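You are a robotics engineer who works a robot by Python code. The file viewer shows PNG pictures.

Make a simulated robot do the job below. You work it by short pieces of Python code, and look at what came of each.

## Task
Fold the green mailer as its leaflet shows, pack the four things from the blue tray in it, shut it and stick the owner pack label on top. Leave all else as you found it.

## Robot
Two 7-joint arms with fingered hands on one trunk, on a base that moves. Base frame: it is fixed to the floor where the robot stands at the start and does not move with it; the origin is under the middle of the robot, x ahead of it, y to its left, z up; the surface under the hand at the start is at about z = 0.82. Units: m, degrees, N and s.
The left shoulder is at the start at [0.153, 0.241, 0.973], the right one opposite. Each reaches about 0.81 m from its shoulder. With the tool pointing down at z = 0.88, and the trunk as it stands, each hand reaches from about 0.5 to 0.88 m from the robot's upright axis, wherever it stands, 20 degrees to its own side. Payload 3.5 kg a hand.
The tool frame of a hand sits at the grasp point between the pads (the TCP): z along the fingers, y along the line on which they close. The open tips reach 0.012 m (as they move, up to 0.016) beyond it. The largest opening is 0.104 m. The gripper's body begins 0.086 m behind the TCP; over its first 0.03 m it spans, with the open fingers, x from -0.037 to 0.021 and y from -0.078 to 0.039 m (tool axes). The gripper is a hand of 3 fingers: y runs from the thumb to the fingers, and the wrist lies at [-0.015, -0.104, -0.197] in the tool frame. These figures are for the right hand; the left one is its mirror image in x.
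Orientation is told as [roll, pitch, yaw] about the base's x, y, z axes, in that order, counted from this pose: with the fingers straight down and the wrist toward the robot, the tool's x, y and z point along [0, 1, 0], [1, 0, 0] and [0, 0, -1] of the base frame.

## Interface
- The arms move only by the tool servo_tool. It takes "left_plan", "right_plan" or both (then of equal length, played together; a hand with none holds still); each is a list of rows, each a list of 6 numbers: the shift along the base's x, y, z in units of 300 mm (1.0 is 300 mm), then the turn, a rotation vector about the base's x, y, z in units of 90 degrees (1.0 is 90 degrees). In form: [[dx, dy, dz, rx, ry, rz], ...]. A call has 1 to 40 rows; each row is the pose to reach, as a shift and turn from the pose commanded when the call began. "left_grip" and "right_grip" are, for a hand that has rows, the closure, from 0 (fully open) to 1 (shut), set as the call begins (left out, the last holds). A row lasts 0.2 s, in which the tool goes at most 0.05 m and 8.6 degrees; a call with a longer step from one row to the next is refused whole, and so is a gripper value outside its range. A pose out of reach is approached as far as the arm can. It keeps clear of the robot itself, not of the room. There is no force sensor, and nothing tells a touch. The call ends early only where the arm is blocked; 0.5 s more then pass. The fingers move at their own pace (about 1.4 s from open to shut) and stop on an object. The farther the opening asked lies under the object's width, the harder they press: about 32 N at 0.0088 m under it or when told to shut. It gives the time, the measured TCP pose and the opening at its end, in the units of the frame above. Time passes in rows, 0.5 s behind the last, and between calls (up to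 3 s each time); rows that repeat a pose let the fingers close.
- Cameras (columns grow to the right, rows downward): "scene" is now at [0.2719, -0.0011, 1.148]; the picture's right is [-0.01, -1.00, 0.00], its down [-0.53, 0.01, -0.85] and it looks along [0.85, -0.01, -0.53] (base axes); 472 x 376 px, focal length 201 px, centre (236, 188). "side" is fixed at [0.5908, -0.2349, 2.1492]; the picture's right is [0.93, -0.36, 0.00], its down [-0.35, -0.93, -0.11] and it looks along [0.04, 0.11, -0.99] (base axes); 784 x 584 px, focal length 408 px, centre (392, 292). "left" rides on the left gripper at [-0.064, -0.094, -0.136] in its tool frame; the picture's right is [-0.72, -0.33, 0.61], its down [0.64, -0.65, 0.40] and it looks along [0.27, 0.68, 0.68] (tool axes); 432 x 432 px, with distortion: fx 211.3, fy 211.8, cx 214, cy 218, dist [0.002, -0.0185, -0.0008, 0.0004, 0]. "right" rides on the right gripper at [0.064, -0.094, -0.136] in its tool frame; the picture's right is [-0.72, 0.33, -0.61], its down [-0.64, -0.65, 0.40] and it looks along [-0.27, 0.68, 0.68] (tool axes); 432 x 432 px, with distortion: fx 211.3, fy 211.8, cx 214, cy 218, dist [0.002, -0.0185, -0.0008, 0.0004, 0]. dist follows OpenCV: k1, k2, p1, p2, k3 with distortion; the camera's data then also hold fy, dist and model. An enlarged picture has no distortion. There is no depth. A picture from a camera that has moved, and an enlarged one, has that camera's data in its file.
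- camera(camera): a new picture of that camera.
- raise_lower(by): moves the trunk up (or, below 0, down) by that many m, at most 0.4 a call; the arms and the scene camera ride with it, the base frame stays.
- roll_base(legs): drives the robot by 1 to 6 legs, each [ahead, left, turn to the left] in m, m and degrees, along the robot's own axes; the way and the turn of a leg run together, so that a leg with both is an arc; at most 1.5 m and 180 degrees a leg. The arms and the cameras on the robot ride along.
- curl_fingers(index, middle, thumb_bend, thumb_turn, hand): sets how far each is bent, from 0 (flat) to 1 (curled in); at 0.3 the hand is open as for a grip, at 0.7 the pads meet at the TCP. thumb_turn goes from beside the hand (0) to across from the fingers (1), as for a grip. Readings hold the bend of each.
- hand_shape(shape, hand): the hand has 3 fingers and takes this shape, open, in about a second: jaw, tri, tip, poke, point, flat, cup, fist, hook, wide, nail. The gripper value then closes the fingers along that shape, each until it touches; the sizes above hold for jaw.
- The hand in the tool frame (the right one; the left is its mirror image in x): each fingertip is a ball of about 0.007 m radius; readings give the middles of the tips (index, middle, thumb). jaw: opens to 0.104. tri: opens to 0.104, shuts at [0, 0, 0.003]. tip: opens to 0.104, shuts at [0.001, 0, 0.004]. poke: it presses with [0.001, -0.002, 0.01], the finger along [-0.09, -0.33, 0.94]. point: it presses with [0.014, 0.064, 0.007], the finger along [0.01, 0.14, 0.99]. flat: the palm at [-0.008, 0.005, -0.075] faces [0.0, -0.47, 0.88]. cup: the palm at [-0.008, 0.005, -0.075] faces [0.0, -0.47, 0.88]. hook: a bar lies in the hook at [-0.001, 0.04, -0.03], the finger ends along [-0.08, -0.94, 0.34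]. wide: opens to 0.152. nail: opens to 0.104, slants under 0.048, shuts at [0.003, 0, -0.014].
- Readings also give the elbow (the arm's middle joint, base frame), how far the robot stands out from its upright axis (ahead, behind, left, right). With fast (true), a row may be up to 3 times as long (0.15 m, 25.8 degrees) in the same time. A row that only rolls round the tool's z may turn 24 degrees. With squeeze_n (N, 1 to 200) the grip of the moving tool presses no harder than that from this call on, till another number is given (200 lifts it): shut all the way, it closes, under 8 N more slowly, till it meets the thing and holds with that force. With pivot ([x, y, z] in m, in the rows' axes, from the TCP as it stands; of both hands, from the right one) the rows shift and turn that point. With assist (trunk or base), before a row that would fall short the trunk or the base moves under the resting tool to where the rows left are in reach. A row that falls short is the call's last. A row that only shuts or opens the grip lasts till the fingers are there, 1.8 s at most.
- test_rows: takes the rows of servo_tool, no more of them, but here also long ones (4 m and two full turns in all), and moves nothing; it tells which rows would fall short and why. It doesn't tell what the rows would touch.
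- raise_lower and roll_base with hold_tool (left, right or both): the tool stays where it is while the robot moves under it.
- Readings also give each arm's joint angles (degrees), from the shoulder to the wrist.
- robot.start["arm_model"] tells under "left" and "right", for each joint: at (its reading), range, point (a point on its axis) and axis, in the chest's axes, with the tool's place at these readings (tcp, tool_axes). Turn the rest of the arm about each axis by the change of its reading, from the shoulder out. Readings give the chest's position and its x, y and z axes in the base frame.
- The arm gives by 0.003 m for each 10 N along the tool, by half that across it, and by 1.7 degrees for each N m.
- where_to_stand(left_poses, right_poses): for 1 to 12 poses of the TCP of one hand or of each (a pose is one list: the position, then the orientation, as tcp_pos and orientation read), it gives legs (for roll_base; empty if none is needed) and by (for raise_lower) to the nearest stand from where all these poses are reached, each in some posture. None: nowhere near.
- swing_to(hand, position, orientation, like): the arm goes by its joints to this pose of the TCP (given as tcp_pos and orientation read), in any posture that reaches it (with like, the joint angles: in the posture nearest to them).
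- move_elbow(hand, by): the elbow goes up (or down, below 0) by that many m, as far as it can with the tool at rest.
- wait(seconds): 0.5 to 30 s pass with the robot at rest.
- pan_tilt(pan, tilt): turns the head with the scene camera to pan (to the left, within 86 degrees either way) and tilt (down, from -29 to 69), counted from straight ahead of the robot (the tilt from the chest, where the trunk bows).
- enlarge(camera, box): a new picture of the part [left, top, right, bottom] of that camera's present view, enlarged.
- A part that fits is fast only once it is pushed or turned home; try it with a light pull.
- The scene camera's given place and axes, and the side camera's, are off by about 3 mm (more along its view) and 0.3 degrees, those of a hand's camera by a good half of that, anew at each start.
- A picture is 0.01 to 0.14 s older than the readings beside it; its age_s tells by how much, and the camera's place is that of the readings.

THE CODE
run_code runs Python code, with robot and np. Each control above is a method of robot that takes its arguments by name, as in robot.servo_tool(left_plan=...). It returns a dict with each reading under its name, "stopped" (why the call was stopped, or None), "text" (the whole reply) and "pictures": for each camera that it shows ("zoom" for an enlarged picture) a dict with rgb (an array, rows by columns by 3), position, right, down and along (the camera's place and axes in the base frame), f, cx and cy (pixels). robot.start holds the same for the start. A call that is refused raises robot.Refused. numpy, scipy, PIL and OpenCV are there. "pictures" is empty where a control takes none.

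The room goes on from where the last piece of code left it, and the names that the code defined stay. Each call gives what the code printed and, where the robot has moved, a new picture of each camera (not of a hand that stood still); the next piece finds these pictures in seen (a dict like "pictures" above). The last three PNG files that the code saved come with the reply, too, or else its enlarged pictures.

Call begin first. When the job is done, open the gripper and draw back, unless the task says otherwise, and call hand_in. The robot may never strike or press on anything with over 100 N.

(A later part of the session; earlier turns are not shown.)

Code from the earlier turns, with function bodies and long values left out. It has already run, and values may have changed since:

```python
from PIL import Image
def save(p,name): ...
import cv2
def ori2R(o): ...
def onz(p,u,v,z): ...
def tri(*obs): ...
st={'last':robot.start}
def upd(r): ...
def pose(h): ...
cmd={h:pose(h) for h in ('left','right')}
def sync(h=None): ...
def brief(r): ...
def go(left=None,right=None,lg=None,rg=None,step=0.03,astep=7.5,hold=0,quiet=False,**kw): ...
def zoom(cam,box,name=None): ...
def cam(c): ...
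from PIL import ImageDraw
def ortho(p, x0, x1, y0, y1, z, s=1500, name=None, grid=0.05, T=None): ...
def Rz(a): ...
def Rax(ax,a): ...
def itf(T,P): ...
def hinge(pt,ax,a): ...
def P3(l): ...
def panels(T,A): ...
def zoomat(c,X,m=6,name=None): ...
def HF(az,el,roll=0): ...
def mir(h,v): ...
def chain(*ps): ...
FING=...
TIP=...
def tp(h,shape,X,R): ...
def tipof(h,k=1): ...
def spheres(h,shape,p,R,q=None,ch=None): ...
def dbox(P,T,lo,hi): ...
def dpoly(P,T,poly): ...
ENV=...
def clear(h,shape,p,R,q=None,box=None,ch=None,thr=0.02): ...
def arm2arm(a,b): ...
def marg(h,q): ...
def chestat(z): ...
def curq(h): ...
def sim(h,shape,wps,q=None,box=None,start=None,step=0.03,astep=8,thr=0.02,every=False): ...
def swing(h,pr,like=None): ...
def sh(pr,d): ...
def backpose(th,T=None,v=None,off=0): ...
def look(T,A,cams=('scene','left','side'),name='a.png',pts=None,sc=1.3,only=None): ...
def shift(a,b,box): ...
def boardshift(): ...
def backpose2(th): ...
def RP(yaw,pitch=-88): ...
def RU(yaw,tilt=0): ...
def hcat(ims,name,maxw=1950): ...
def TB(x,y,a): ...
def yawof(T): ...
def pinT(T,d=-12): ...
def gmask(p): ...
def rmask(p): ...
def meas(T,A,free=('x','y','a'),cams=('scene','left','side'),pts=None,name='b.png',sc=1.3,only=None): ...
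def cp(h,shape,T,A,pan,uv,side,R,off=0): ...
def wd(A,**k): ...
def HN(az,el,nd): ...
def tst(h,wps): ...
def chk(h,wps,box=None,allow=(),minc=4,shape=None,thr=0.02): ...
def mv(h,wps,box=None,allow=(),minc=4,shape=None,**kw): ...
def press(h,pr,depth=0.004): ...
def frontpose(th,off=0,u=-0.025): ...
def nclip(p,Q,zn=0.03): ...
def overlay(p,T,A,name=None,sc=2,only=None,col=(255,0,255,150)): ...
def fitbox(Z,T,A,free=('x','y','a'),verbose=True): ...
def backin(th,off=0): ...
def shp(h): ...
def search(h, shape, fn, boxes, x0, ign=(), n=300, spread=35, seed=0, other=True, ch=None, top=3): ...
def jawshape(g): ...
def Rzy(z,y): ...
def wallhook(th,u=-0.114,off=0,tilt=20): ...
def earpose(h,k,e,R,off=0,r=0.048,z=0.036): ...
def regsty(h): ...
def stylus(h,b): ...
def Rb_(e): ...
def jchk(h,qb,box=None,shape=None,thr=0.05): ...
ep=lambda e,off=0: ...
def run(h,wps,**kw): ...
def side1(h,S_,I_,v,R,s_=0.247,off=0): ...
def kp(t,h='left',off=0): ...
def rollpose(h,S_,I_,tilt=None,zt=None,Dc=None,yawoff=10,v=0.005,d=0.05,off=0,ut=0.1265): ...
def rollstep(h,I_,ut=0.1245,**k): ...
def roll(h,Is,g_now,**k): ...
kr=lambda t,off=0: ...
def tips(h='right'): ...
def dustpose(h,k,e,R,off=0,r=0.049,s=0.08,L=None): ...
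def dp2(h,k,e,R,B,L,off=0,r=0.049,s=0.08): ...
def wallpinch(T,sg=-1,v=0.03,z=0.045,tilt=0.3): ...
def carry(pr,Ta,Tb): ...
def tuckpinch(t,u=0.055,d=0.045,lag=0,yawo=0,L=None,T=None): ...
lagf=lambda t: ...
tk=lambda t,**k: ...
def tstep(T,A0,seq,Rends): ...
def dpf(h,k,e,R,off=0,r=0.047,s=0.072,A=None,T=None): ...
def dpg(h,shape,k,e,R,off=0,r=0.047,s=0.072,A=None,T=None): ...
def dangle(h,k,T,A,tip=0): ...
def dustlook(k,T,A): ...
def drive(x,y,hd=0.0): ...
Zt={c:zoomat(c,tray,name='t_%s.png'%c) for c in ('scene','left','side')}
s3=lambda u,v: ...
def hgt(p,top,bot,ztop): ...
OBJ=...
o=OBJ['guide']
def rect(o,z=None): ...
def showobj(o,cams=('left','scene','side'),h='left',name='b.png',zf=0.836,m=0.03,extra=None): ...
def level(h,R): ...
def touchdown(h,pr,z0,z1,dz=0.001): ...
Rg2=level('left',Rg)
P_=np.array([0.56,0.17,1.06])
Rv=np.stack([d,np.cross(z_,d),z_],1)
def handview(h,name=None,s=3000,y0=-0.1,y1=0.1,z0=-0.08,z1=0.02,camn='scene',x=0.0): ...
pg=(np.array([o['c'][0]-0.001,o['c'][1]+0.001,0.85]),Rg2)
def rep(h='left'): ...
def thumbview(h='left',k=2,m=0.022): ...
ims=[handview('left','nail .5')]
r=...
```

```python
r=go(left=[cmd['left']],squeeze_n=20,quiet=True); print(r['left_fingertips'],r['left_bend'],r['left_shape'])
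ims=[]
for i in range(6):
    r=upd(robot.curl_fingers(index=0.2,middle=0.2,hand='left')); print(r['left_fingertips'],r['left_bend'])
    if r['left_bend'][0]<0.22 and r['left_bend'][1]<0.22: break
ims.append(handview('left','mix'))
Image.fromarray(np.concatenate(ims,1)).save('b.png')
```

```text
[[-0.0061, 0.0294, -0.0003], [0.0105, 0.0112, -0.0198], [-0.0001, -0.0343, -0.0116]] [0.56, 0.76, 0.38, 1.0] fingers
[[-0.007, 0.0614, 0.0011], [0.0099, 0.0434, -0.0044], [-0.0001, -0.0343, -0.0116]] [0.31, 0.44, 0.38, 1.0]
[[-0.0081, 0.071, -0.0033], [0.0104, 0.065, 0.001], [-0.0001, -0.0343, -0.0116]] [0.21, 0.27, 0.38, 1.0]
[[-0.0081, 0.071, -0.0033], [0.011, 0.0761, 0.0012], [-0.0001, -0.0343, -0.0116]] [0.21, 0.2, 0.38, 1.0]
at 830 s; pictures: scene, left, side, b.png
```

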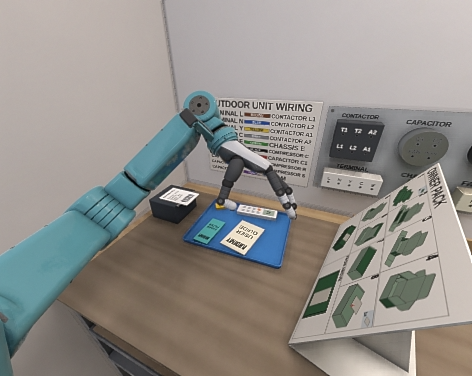

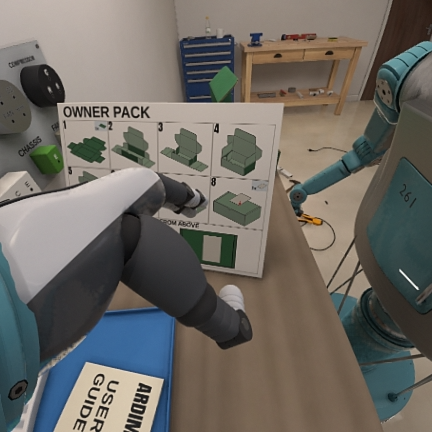

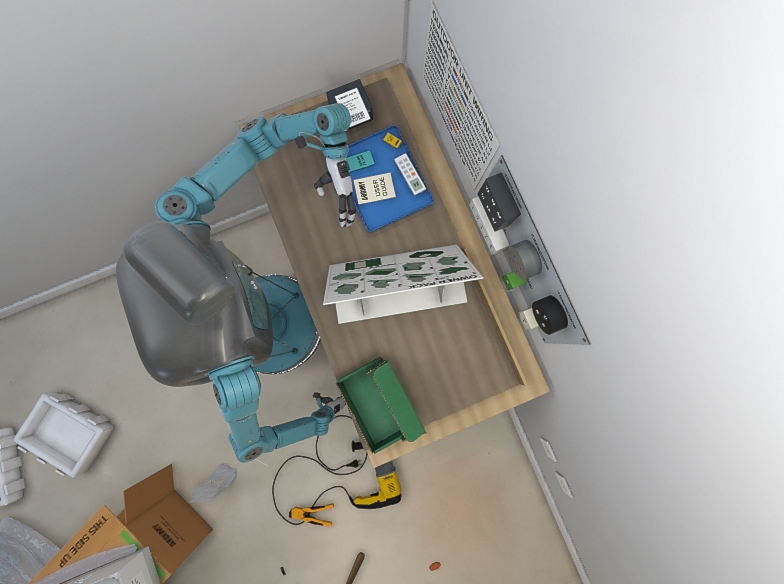

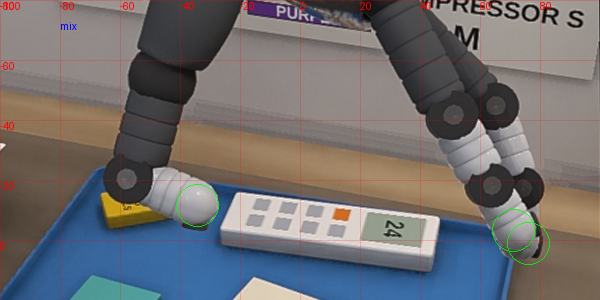

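```python
FING['mix']=chain((-11,38,-80,10),(-11,65,-45,9),(-11,74,-18,8),(-11,76,1,7.5))+chain((8,35,-78,10),(8,51,-42,9),(8,64,-18,8),(8,71,-3,7.5))+chain((6,-25,-90,16),(3,-46,-52,12),(0,-58,-20,8),(0,-34,-11.6,7.5))
TIP['mix']=np.array([-0.011,0.076,0.001]); st['shape_left']='mix'
Rg=ori2R([0,0,o['a']-90]); yt=Rg[:,1]; C0=np.array([o['c'][0],o['c'][1]+0.0005,0])
Rn=Rg@Rax((1,0,0),3); print([(Rn@np.array(f)).round(4) for f in st['last']['left_fingertips']])
def fing_at(d,z,R=Rn): # middle fingertip centre at d along the closing axis from the guide's centre, hand centred lengthwise
    f=np.array(st['last']['left_fingertips'][1])*[0,1,1]; return (C0+yt*d+[0,0,z]-R@f,R)
w=[(np.array([0.66,0.33,0.99]),ori2R([-5,0,-90])),fing_at(-0.059,0.875),fing_at(-0.059,0.8450)]
r=mv('left',w[:2],minc=10); r=mv('left',w[2:],step=0.01,allow=('board','table'),hold=1); rep()
r=go(left=[fing_at(-0.033,0.8450)],step=0.006,hold=1,quiet=True); rep()
r=go(left=[fing_at(-0.040,0.846),fing_at(-0.040,0.875)],step=0.012,quiet=True)
o2=dict(o,c=tuple((C0+yt*0.016)[:2]),top=0.8415)
showobj(o2)
```

```text
[array([-0.0173, -0.0694, -0.0004]), array([ 0.001 , -0.0767, -0.0052]), array([0.0043, 0.0334, 0.0134])]
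left hand would fall short: row 11, 12 (row 11: the arm is stretched; short by 0.013 m and 1.0 degrees; the last pose is in reach with the trunk moved by -0.1 m; with assist the robot looks for a place from which the rows are in reach)
left clear {'disp': 13} arms 365 reach False
Traceback (most recent call last):
  File "code162", line 8, in <module>
    r=mv('left',w[:2],minc=10); r=mv('left',w[2:],step=0.01,allow=('board','table'),hold=1); rep()
  File "code52", line 19, in mv
    chk(h,wps,box,allow,minc,shape); kw.setdefault('quiet',True); return go(**{h:wps},**kw)
    ~~~^^^^^^^^^^^^^^^^^^^^^^^^^^^^
  File "code52", line 17, in chk
    if bad or not ok or aa<3: raise RuntimeError('check failed %s'%bad)
                              ^^^^^^^^^^^^^^^^^^^^^^^^^^^^^^^^^^^^^^^^^
RuntimeError: check failed {}
at 830 s; pictures: scene, side
```

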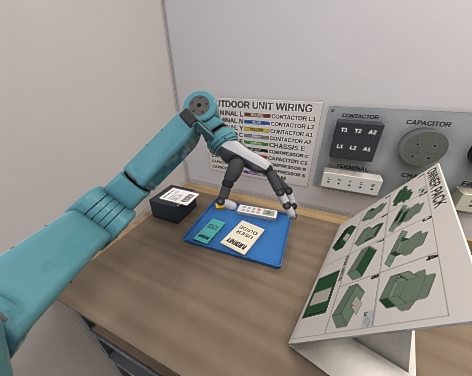

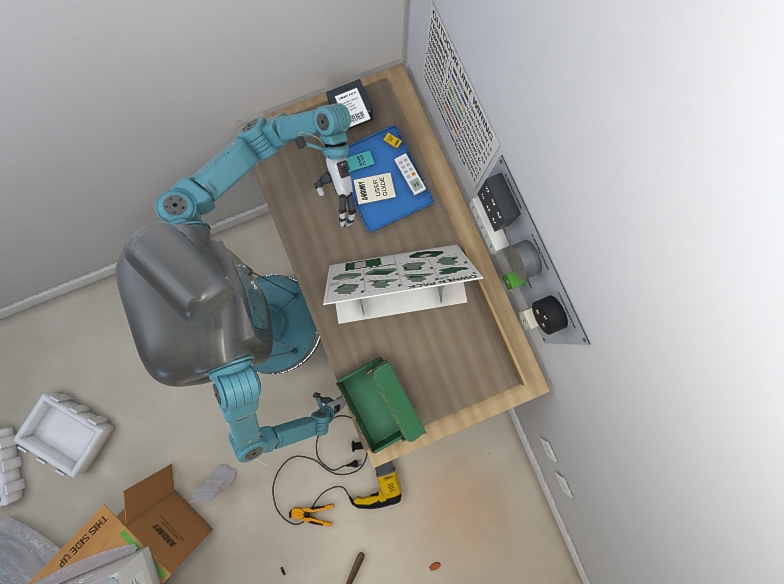

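```python
r=upd(robot.raise_lower(by=-0.07)); sync(); brief(r); print(r['stands out'],r['chest position'],r['left_elbow'])
w=[(np.array([0.66,0.33,0.97]),ori2R([-5,0,-90])),fing_at(-0.059,0.875),fing_at(-0.059,0.8450)]
r=mv('left',w[:2],minc=10); r=mv('left',w[2:],step=0.01,allow=('board','table'),hold=1); rep()
r=go(left=[fing_at(-0.033,0.8450)],step=0.006,hold=1,quiet=True); rep()
r=go(left=[fing_at(-0.040,0.846),fing_at(-0.040,0.875)],step=0.012,quiet=True)
o2=dict(o,c=tuple((C0+yt*0.016)[:2]),top=0.8415)
showobj(o2)
```

```text
t=831.3 stopped=None
 left [0.5578 0.1697 0.9913] [-37.    0.2 -69.9] w=0.0910 q=[  84.    30.1  -27.4   91.5  111.4 -107.7    8.6]
 right [ 0.2741 -0.3585  0.3712] [ 16.4  28.4 -18.3] w=0.0979 q=[-18.6  34.4  -3.1  74.7  64.6 -30.2  -1.3]
[0.614, 0.24, 0.455, 0.508] [0.197, 0.031, 1.0355] [0.4716, 0.4093, 0.9478]
left clear {'disp': 13} arms 365 reach True
left clear {'disp': 13, 'table': 20, 'board': 6} arms 365 reach True
left err [ 0.003  -0.0013 -0.0016] 0.4
w 0.0906 err [ 0.003  -0.0013 -0.0016] tips [[0.7164, 0.3118, 0.8482], [0.7346, 0.3045, 0.8434], [0.7384, 0.4145, 0.862]] [0.21, 0.2, 0.38, 1.0]
left err [ 0.0034  0.0028 -0.0002] 0.2
w 0.0906 err [ 0.0034  0.0028 -0.0002] tips [[0.7135, 0.2901, 0.8497], [0.7318, 0.2828, 0.8449], [0.7353, 0.3929, 0.8633]] [0.21, 0.2, 0.38, 1.0]
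scaled 0.9959141981613892
at 838 s; pictures: scene, right, left, side, b.png
```

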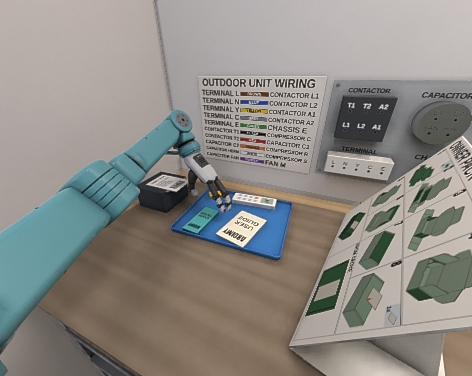

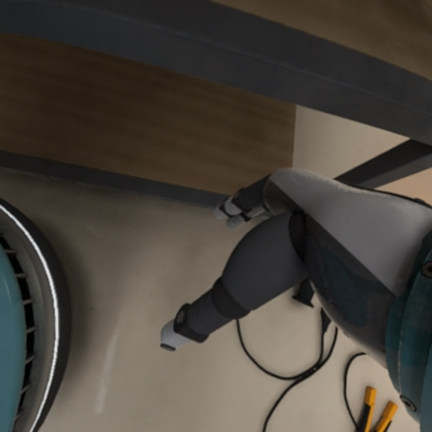

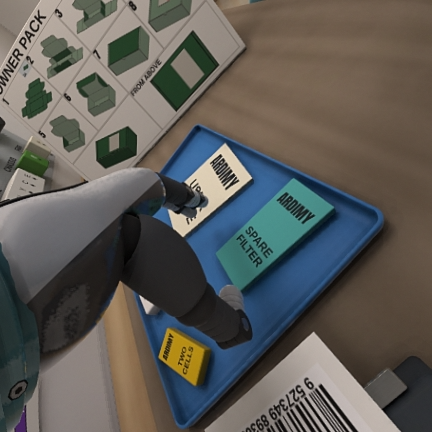

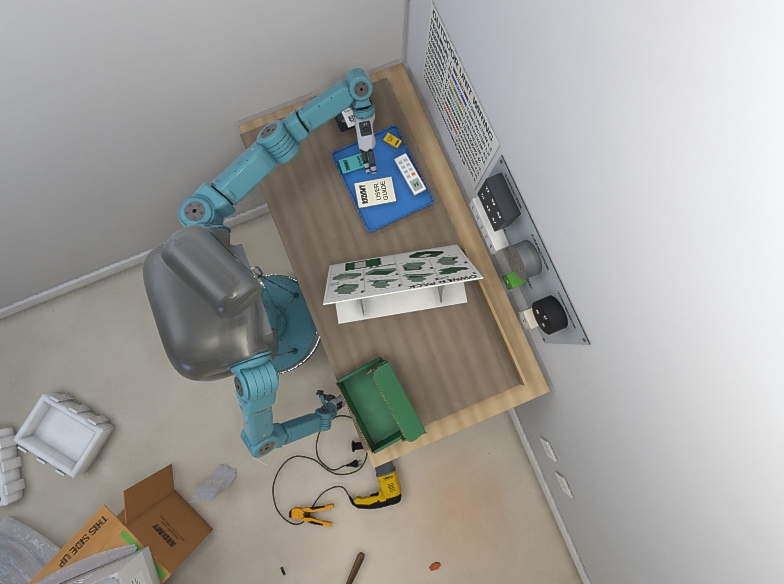

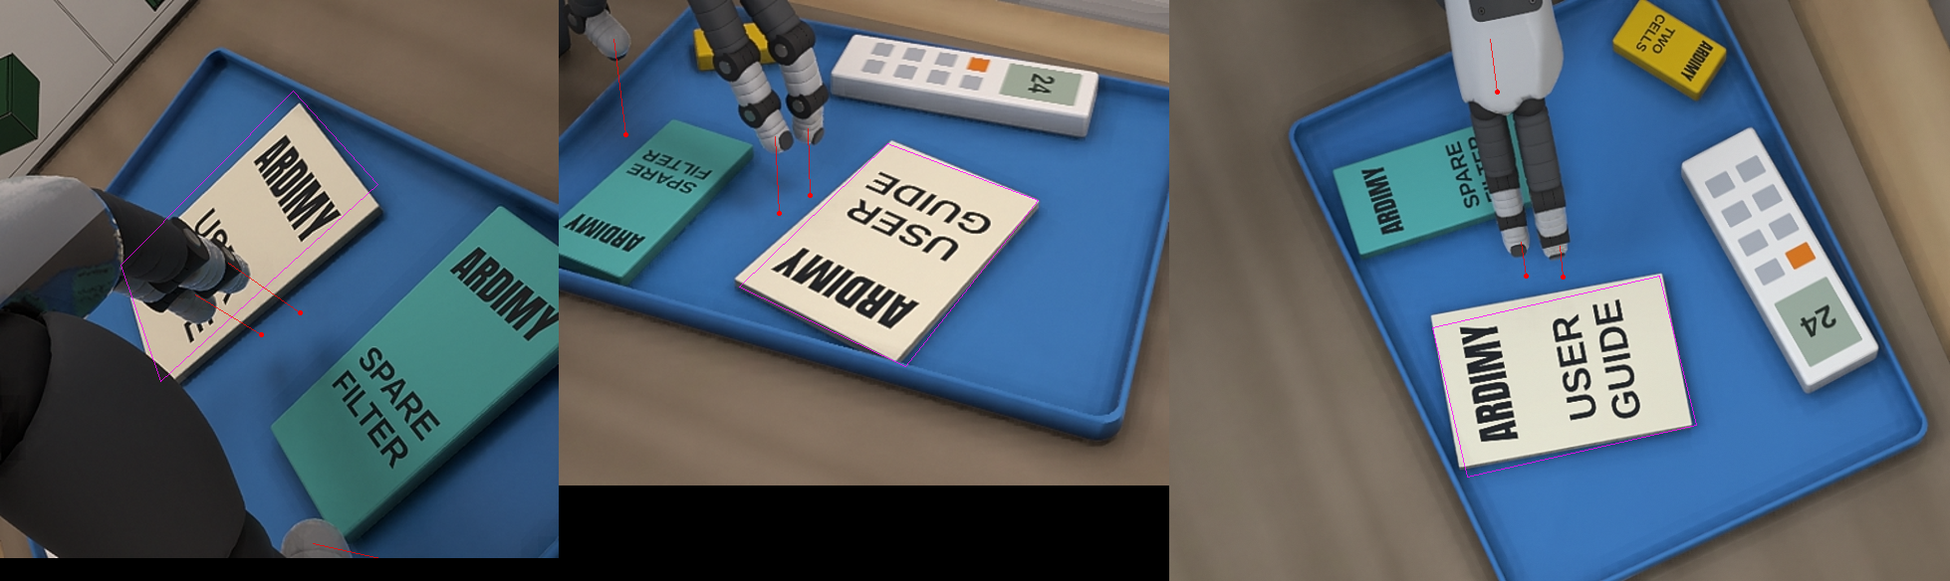

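```python
Zl_near=cam('left')
o=dict(o2,c=tuple((C0+yt*0.0145)[:2]),a=-9.0)
r=mv('left',[sh(cmd['left'],[0,-0.02,0.02]),(np.array([0.66,0.24,0.93]),Rn)],minc=8)
dp=np.array([[0.66,0.44,0.83],[0.66,0.63,0.83],[0.82,0.63,0.92],[0.82,0.44,0.92],[0.66,0.63,0.92],[0.82,0.44,0.83]])
Zd={c:zoomat(c,dp) for c in ('scene','side')}
Image.fromarray(np.asarray(Zd['scene']['rgb']).astype(np.uint8)).resize((1416,1128),Image.BICUBIC).save('d_scene.png')
save(Zd['side'],'d_side.png')
```

```text
left clear {} arms 365 reach True
at 840 s; pictures: scene, left, side, d_scene.png, d_side.png
```

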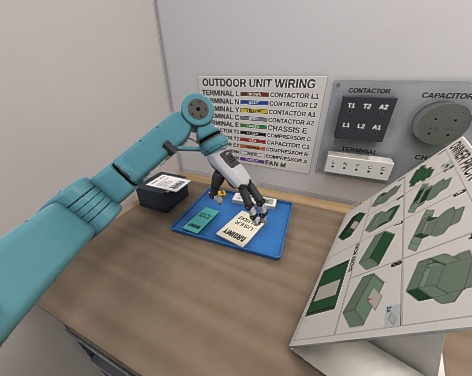

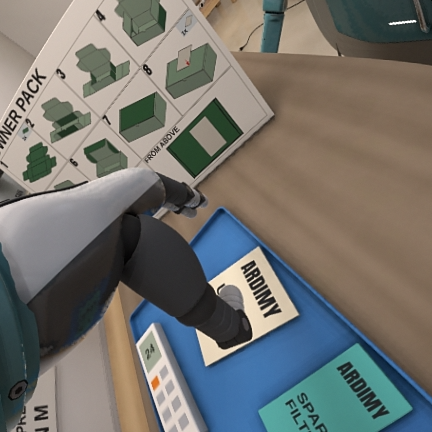

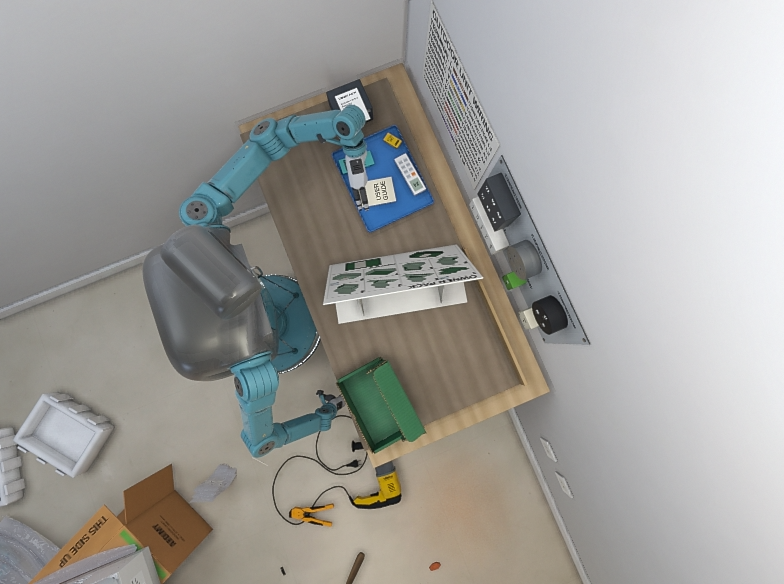

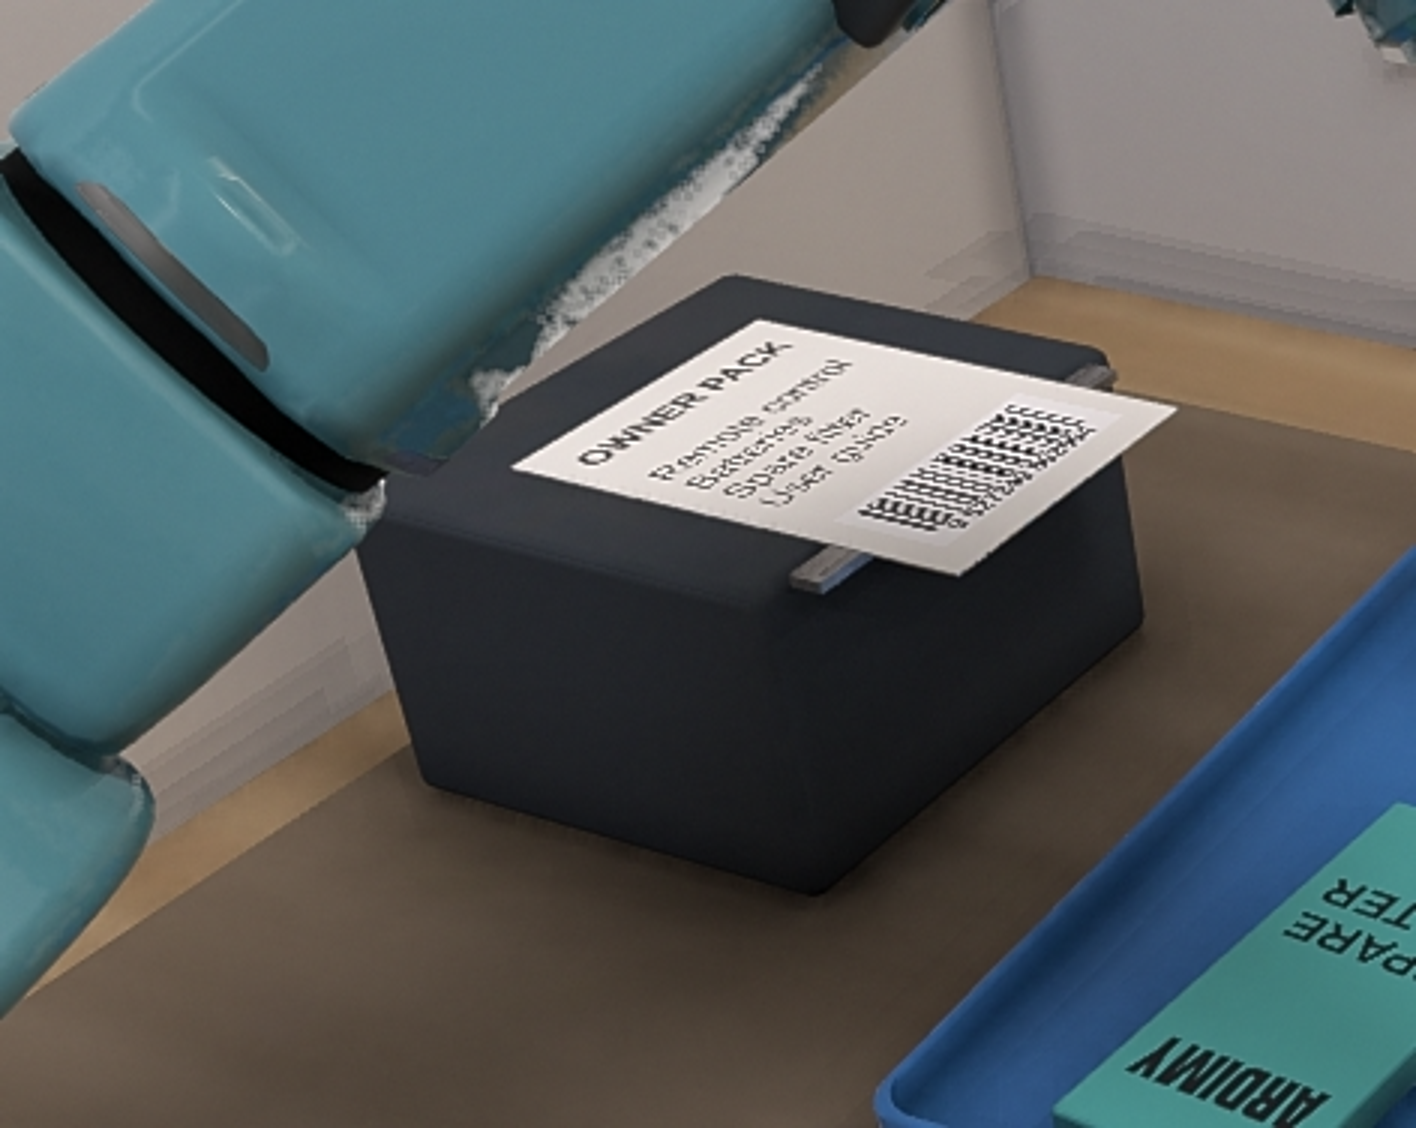

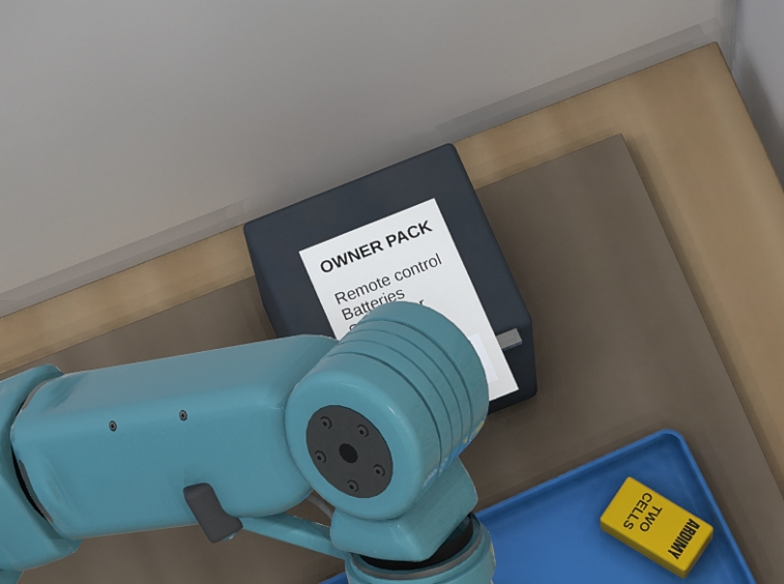

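```python
Lc={}
for n,a,c in [('far-left',(757,320),(435,198)),('near-left',(511,467),(299,251)),('far-tab',(1178,408),(519,390))]:
    Lc[n]=tri((Zd['scene'],*s3(*a)),(Zd['side'],*c)); print(n,Lc[n][0].round(4),Lc[n][1])
print('near-tab',tri((Zd['scene'],*s3(959,575)),(Zt['side'],246,82)),tri((Zd['scene'],*s3(959,575)),(Zl_near,314,333)))
print('far-tab',tri((Zd['scene'],*s3(1178,408)),(Zt['side'],338,45)))
print('foot',onz(Zd['scene'],*s3(820,895),0.832).round(4),onz(Zd['scene'],*s3(1143,622),0.832).round(4),onz(Zd['scene'],*s3(424,783),0.832).round(4))
print('bar',tri((Zd['scene'],*s3(805,580)),(Zt['side'],219,55)))
```

```text
far-left [0.7732 0.5619 0.9066] [0.0015, 0.0015]
near-left [0.697  0.5589 0.9069] [0.0019, 0.0019]
far-tab [0.7766 0.446  0.9081] [0.0012, 0.0012]
near-tab (array([0.7   , 0.4427, 0.9088]), [0.0018, 0.0018]) (array([0.7042, 0.4443, 0.9056]), [0.0003, 0.0003])
far-tab (array([0.7759, 0.4459, 0.9087]), [0.0016, 0.0016])
foot [0.6816 0.476  0.832 ] [0.7977 0.4805 0.832 ] [0.676  0.5827 0.832 ]
bar (array([0.6884, 0.4719, 0.9064]), [0.0018, 0.0018])
at 840 s; pictures: none, as the robot has not moved
```

```python
I3=np.eye(3)
ENV['disp']=((np.zeros(3),I3),(0.675,0.468,0.8),(0.80,0.59,0.909))
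ENV['label']=((np.zeros(3),I3),(0.698,0.442,0.903),(0.778,0.47,0.910))
ENV['filter']=((np.array([0.689,0.3515,0]),Rz(-2)),(-0.055,-0.024,0.8),(0.055,0.024,0.847))
Rg=ori2R([0,0,o['a']-90]); yt=Rg[:,1]; xt=Rg[:,0]; C0=np.array([*o['c'],0])
Rh=Rg@Rax((1,0,0),-7.5); th_=np.array([-0.0001,-0.0343,-0.0116])
print([(Rh@np.array(f)).round(4) for f in st['last']['left_fingertips']])
def thumb_at(d,z,R=Rh): return (C0+yt*d+[0,0,z]-R@th_,R)
p0=thumb_at(-0.042-0.0105,0.8435)
print(clear('left','mix',*p0,thr=0.03))
r=mv('left',[sh(p0,[0,0,0.03])],minc=8)
r=mv('left',[sh(p0,[0,0,0.004])],step=0.01,allow=('board','table','filter'),hold=1); rep()
showobj(o)
```

```text
[array([-0.0189, -0.0678,  0.0125]), array([-0.001 , -0.0764,  0.0087]), array([0.0055, 0.0351, 0.007 ])]
{'table': 18, 'board': 4, 'filter': 8}
left clear {} arms 365 reach True
left clear {'filter': 9, 'board': 8} arms 365 reach True
w 0.0905 err [ 0.0018  0.0005 -0.0002] tips [[0.6966, 0.1839, 0.8529], [0.7145, 0.1752, 0.8489], [0.7218, 0.2866, 0.8473]] [0.21, 0.2, 0.38, 1.0]
scaled 0.9959141981613892
at 842 s; pictures: scene, left, side, b.png
```

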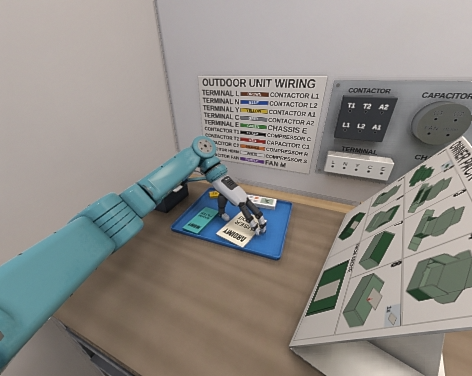

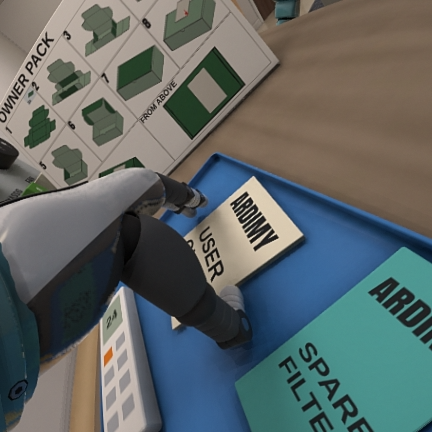

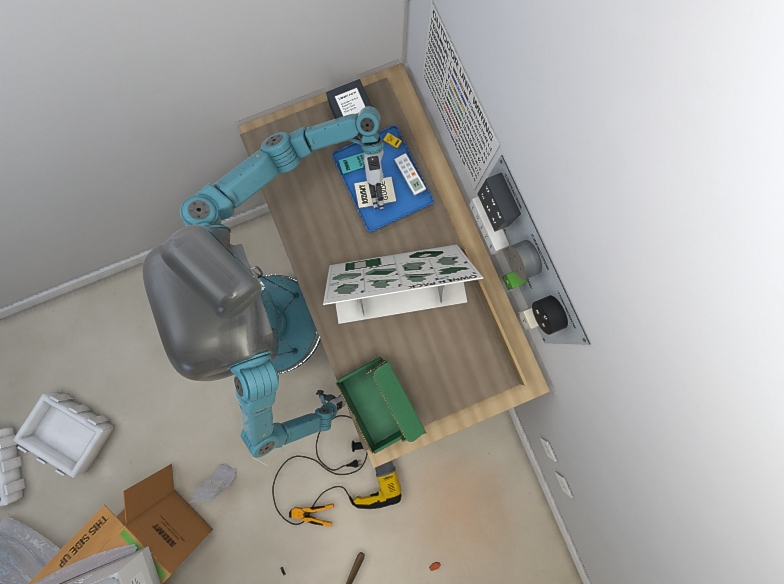

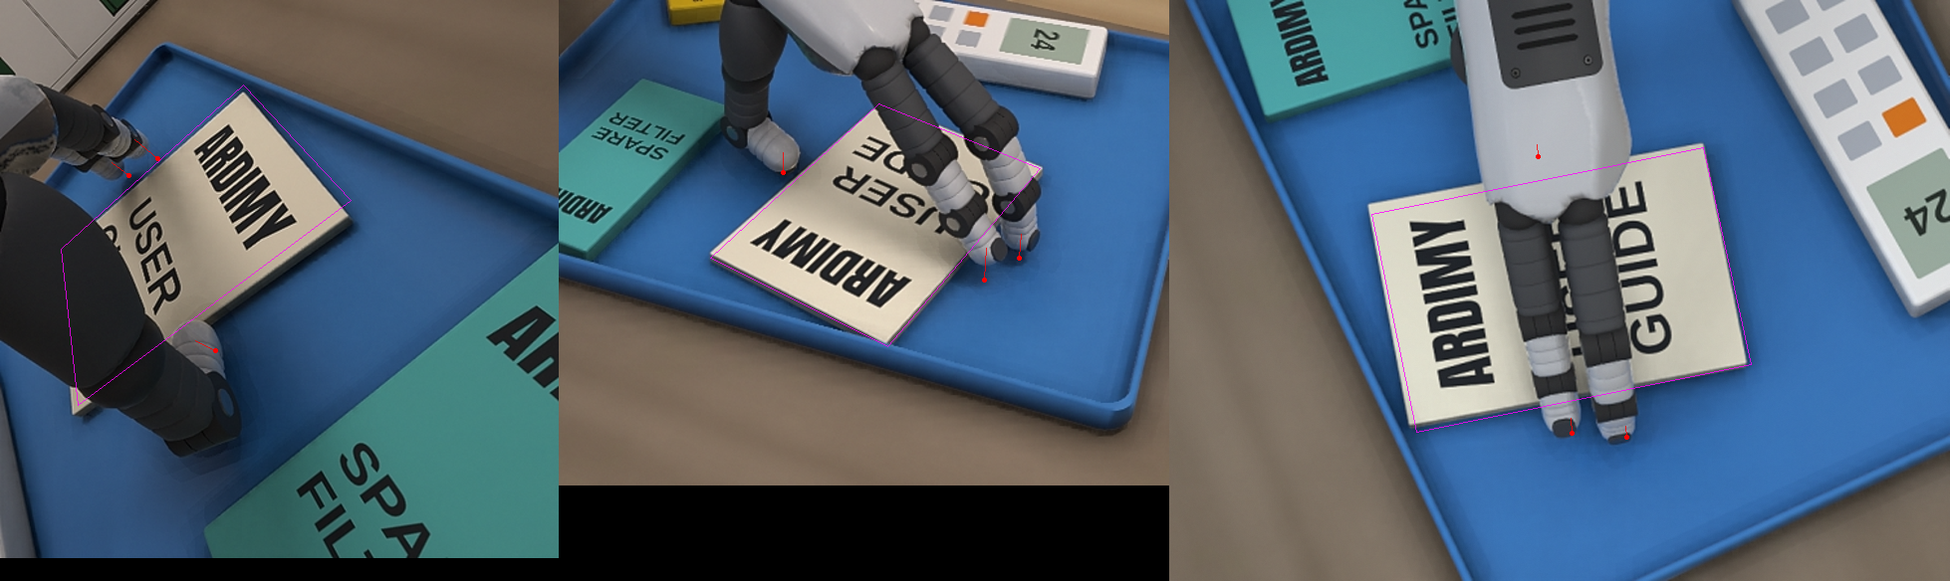

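```python
r=go(left=[sh(p0,[0,0,-0.0015])],step=0.002,hold=1,quiet=True,squeeze_n=6); rep()
for b in (0.27,0.32,0.32):
    r=upd(robot.curl_fingers(index=b,middle=b+0.005,hand='left')); rep(); print(r['left_fingertips'])
def closeups(name='b.png'):
    v2=thumbview(); v3=thumbview(k=0)
    t=(tipof('left',0)+tipof('left',2))/2
    v4=zoomat('scene',np.array([t+[0,a,c] for a in (-0.075,0.075) for c in (-0.02,0.03)]),m=0)
    t=tipof('left',2); v5=zoomat('scene',np.array([t+[0,a,c] for a in (-0.03,0.03) for c in (-0.015,0.02)]),m=0)
    hcat([Image.fromarray(np.asarray(v['rgb']).astype(np.uint8)) for v in (v2,v3,v4,v5)],name)
closeups()
```

```text
left err [0.0033 0.002  0.0012] 0.7
w 0.0895 err [0.0033 0.002  0.0012] tips [[0.6997, 0.1857, 0.8486], [0.716, 0.1767, 0.8446], [0.7233, 0.2881, 0.8433]] [0.21, 0.2, 0.38, 1.0]
w 0.0840 err [ 0.002  -0.0009  0.0023] tips [[0.6983, 0.1894, 0.8445], [0.7163, 0.183, 0.8436], [0.7219, 0.2853, 0.8442]] [0.26, 0.26, 0.38, 1.0]
[[-0.0077, 0.0633, 0.0013], [0.0111, 0.0665, 0.0026], [-0.0001, -0.0343, -0.0116]]
w 0.0814 err [ 0.002  -0.0011  0.0025] tips [[0.7001, 0.1911, 0.8437], [0.7165, 0.1853, 0.8444], [0.722, 0.2851, 0.8442]] [0.29, 0.27, 0.38, 1.0]
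[[-0.0062, 0.061, 0.0024], [0.0109, 0.0641, 0.002], [-0.0001, -0.0343, -0.0116]]
w 0.0812 err [ 0.002  -0.0014  0.0027] tips [[0.6996, 0.1917, 0.8441], [0.7168, 0.1847, 0.8437], [0.7219, 0.2855, 0.8443]] [0.29, 0.27, 0.38, 1.0]
[[-0.0069, 0.0602, 0.0022], [0.0112, 0.0642, 0.003], [-0.0003, -0.035, -0.0116]]
at 846 s; pictures: scene, left, side, b.png
```

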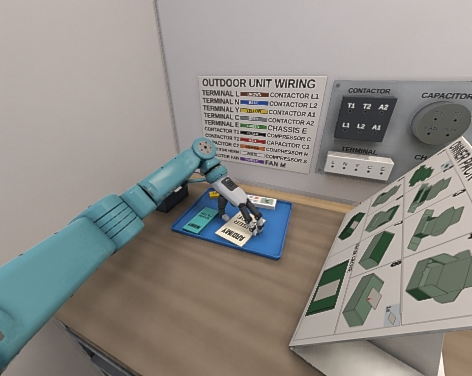

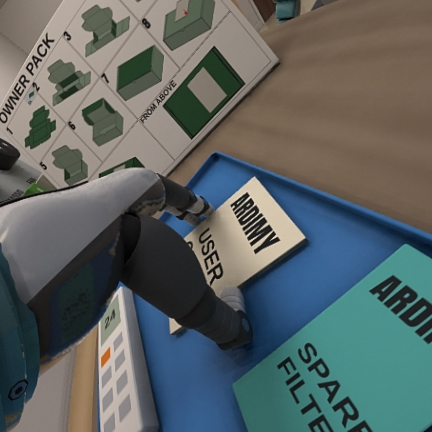

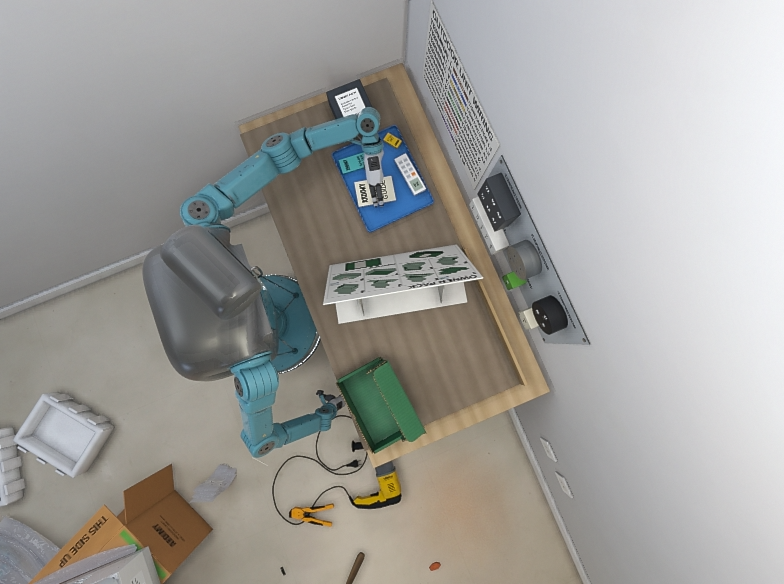

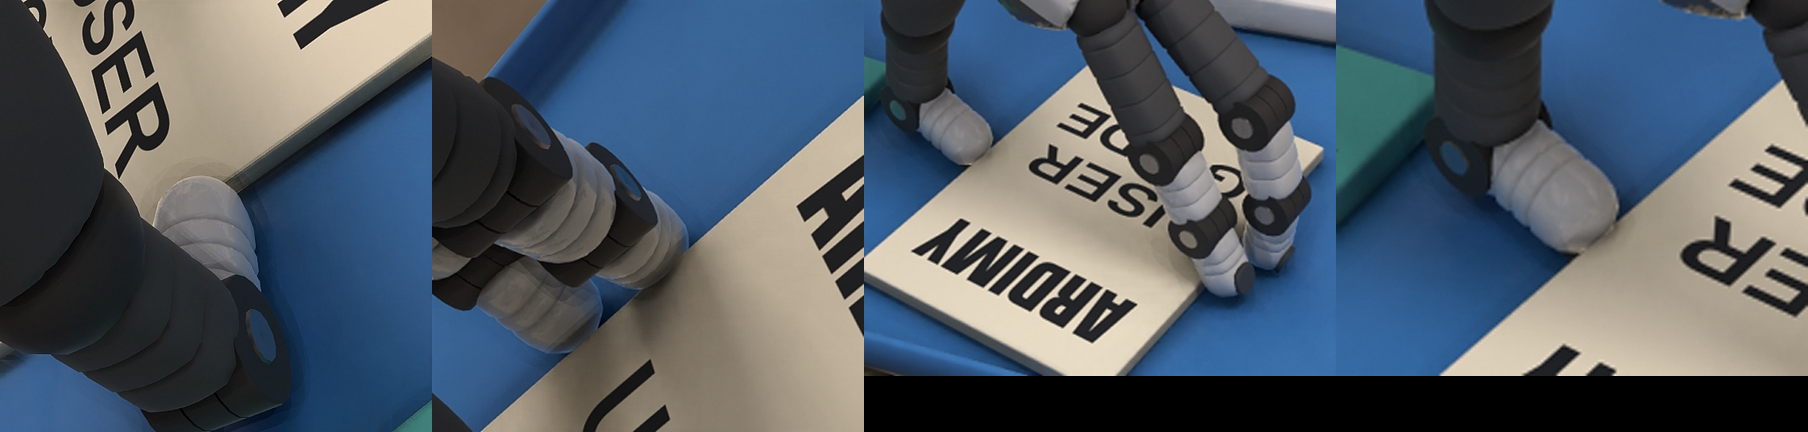

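```python
def rotabout(pr,X,ax,a):
    R=Rax(ax,a); return (X+R@(pr[0]-X),R@pr[1])
Xf=(tipof('left',0)+tipof('left',1))/2-(pose('left')[0]-cmd['left'][0]); base_pr=(cmd['left'][0].copy(),cmd['left'][1].copy())
print(rotabout(base_pr,Xf,xt,10)[0]-base_pr[0])
for a in (3,6,10):
    r=go(left=[rotabout(base_pr,Xf,xt,a)],step=0.002,astep=2,quiet=True); rep()
closeups()
```

```text
[0.     0.0001 0.0109]
left err [ 0.0023 -0.0007  0.0016] 1.2
w 0.0801 err [ 0.0023 -0.0007  0.0016] tips [[0.702, 0.193, 0.8428], [0.7167, 0.1853, 0.8424], [0.7229, 0.286, 0.8482]] [0.3, 0.27, 0.38, 1.0]
left err [0.0023 0.0001 0.0025] 1.0
w 0.0801 err [0.0023 0.0001 0.0025] tips [[0.7011, 0.1939, 0.8434], [0.7169, 0.1862, 0.8432], [0.7226, 0.2864, 0.8543]] [0.3, 0.27, 0.38, 1.0]
left err [ 0.0034 -0.0013  0.0023] 1.0
w 0.0799 err [ 0.0034 -0.0013  0.0023] tips [[0.7021, 0.1925, 0.8433], [0.7181, 0.1841, 0.8421], [0.7237, 0.284, 0.8609]] [0.3, 0.27, 0.38, 1.0]
at 849 s; pictures: scene, left, side, b.png
```

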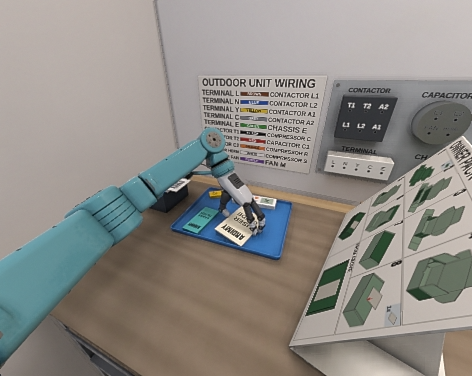

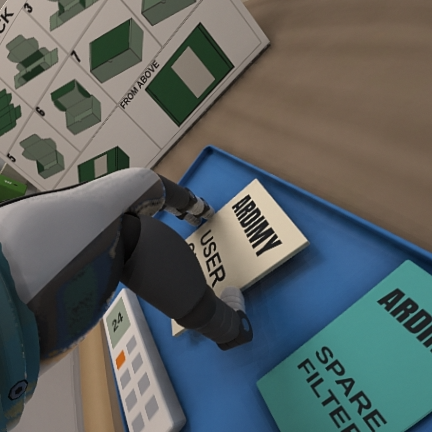

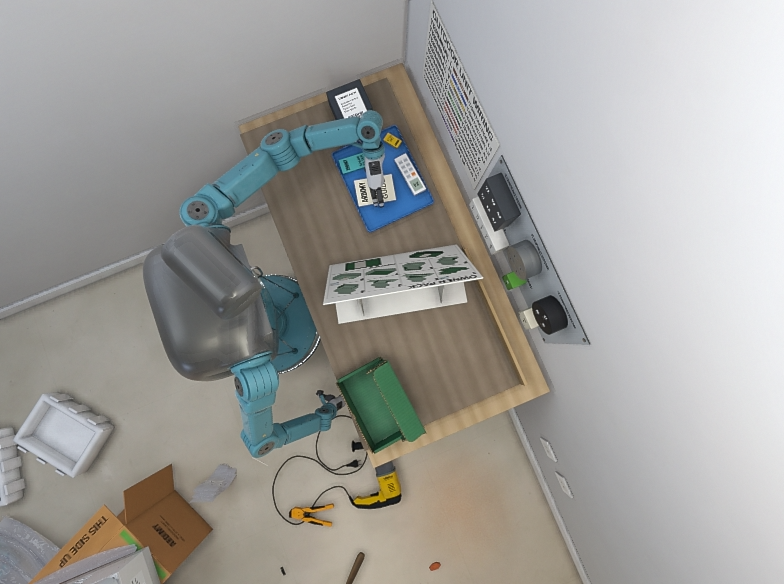

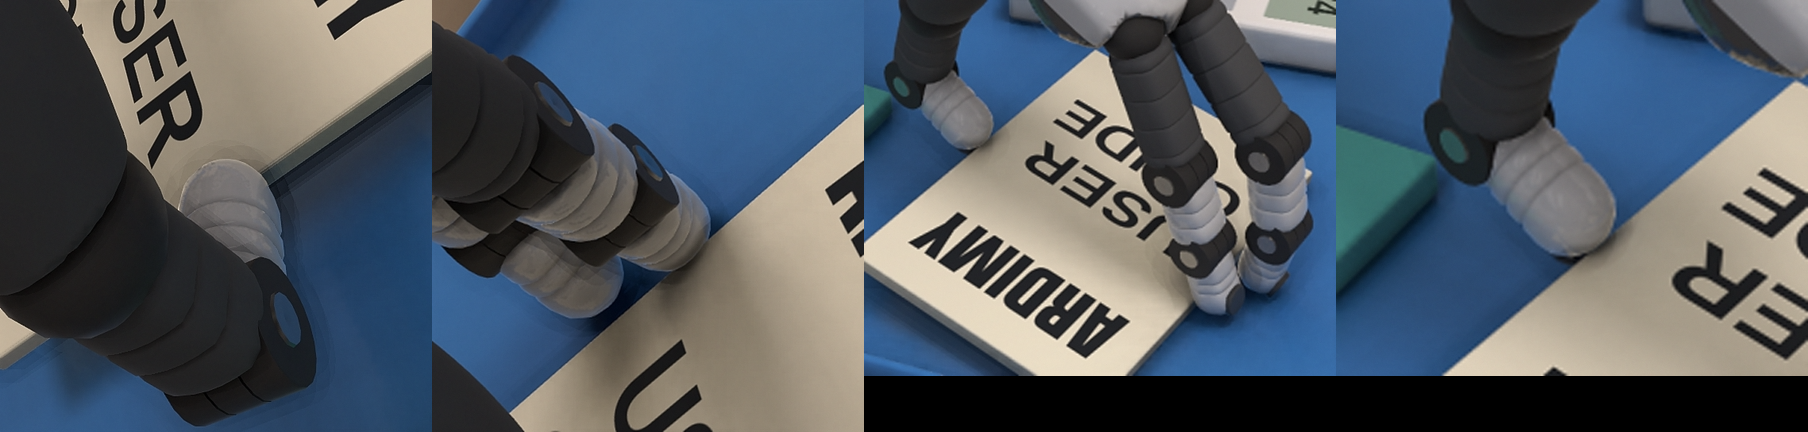

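```python
for a,dz in ((15,0.0005),(21,0.001),(28,0.0015)):
    r=go(left=[sh(rotabout(base_pr,Xf,xt,a),[0,0,dz])],step=0.004,astep=3,quiet=True); rep()
closeups()
```

```text
left err [ 0.0023 -0.0007  0.0016] 1.3
w 0.0790 err [ 0.0023 -0.0007  0.0016] tips [[0.7014, 0.194, 0.8437], [0.717, 0.1848, 0.842], [0.7223, 0.2829, 0.8689]] [0.31, 0.27, 0.38, 1.0]
left err [0.0018 0.0005 0.0026] 1.3
w 0.0749 err [0.0018 0.0005 0.0026] tips [[0.7019, 0.1995, 0.8457], [0.7157, 0.1856, 0.8442], [0.7207, 0.2797, 0.8798]] [0.33, 0.26, 0.38, 1.0]
left err [ 0.0021 -0.0016  0.002 ] 1.0
w 0.0741 err [ 0.0021 -0.0016  0.002 ] tips [[0.7023, 0.1986, 0.8462], [0.7163, 0.1837, 0.8435], [0.7201, 0.2727, 0.8906]] [0.33, 0.26, 0.38, 1.0]
at 852 s; pictures: scene, left, side, b.png
```

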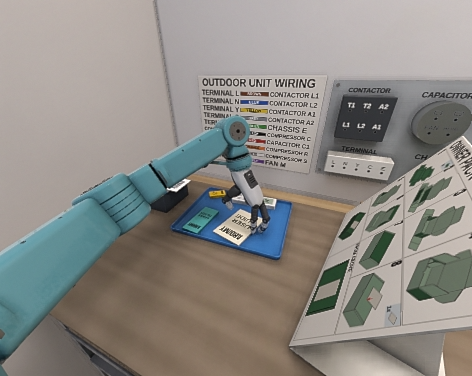

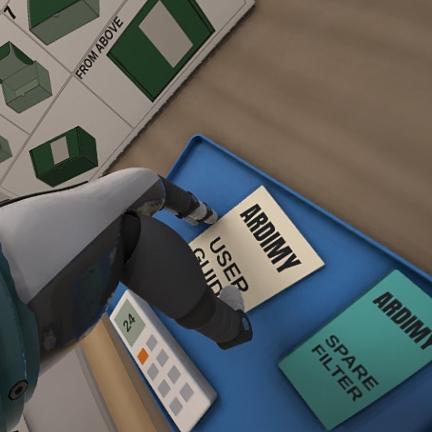

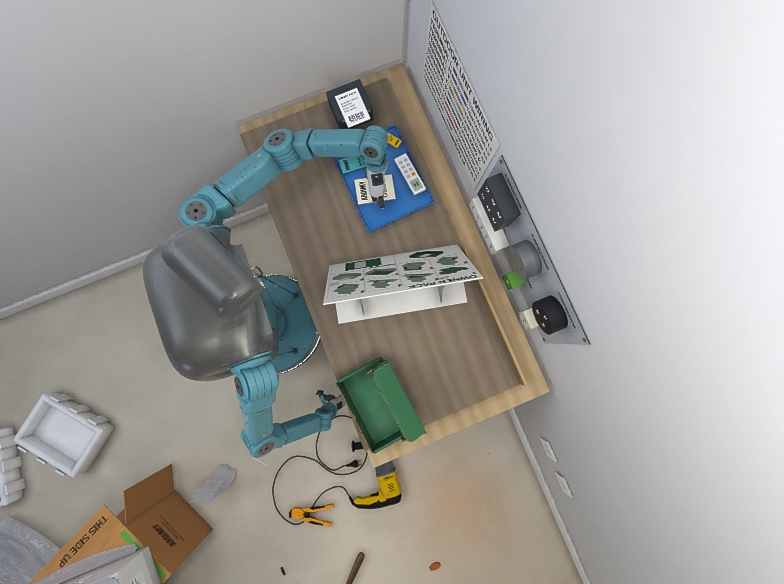

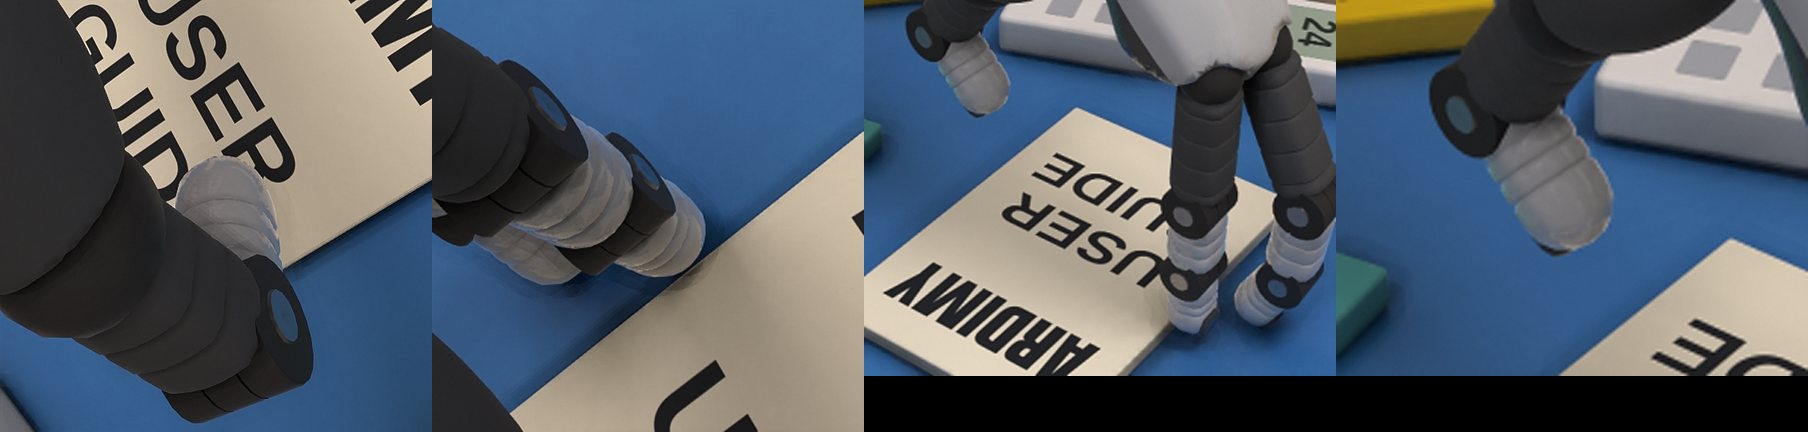

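```python
r=go(left=[sh(cmd['left'],[0,0,0.02])],quiet=True,squeeze_n=15)
r=upd(robot.curl_fingers(index=0.2,middle=0.21,hand='left'))
r=mv('left',[(np.array([0.66,0.30,0.94]),Rh)],minc=8)
def hsv(im): return cv2.cvtColor(np.asarray(im).astype(np.uint8),cv2.COLOR_RGB2HSV).astype(int)
MASK={'guide':lambda H:(H[...,2]>165)&(H[...,1]<80)&(H[...,1]>14)&(H[...,0]>8)&(H[...,0]<40),
'filter':lambda H:(H[...,0]>75)&(H[...,0]<96)&(H[...,1]>90)&(H[...,2]>110),
'cells':lambda H:(H[...,0]>17)&(H[...,0]<32)&(H[...,1]>170)&(H[...,2]>150),
'remote':lambda H:(H[...,2]>185)&(H[...,1]<40)}
def fitobj(k,o,c='scene',m=0.035,name=None):
    p=zoomat(c,rect(dict(o,L=o['L']+2*m,W=o['W']+2*m))); s=3000; hw=o['L']/2+m
    x0,x1,y0,y1=o['c'][0]-hw,o['c'][0]+hw,o['c'][1]-hw,o['c'][1]+hw
    im=ortho(p,x0,x1,y0,y1,o['top'],s=s,grid=0); M=MASK[k](hsv(im)).astype(np.uint8)
    M=cv2.morphologyEx(M,cv2.MORPH_OPEN,np.ones((5,5),np.uint8))
    cs,_=cv2.findContours(M,cv2.RETR_EXTERNAL,cv2.CHAIN_APPROX_NONE); cn=max(cs,key=cv2.contourArea)
    B=cv2.boxPoints(cv2.minAreaRect(cn)); Q=np.stack([x1-B[:,1]/s,y1-B[:,0]/s],1)
    e1,e2=Q[1]-Q[0],Q[2]-Q[1]
    if np.linalg.norm(e1)<np.linalg.norm(e2): e1,e2=e2,e1
    a=np.degrees(np.arctan2(e1[1],e1[0])); a=(a-o['a']+90)%180-90+o['a']
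    print(k,c,'c',Q.mean(0).round(4),'a %.1f'%a,'size',np.linalg.norm(e1).round(4),np.linalg.norm(e2).round(4))
    d=ImageDraw.Draw(im); d.line([tuple(b) for b in B]+[tuple(B[0])],fill=(255,0,255)); st['fo']=im
    if name: im.save(name)
    return dict(o,c=tuple(Q.mean(0)),a=a)
ims=[]
for k,oo in (('guide',o),('filter',OBJ['filter'])):
    res=fitobj(k,oo); ims.append(st['fo']); OBJ[k]=res
hcat(ims,'b.png'); print(st['last']['left_fingertips'])
```

```text
left clear {} arms 365 reach True
left err [0.0036 0.0005 0.0017] 0.4
guide scene c [0.7156 0.2444] a -12.0 size 0.1243 0.0841
filter scene c [0.6889 0.351 ] a -2.7 size 0.1088 0.0491
[[-0.0071, 0.0604, 0.0025], [0.0106, 0.0745, 0.0015], [0.0, -0.0337, -0.0117]]
at 855 s; pictures: scene, left, side, b.png
```

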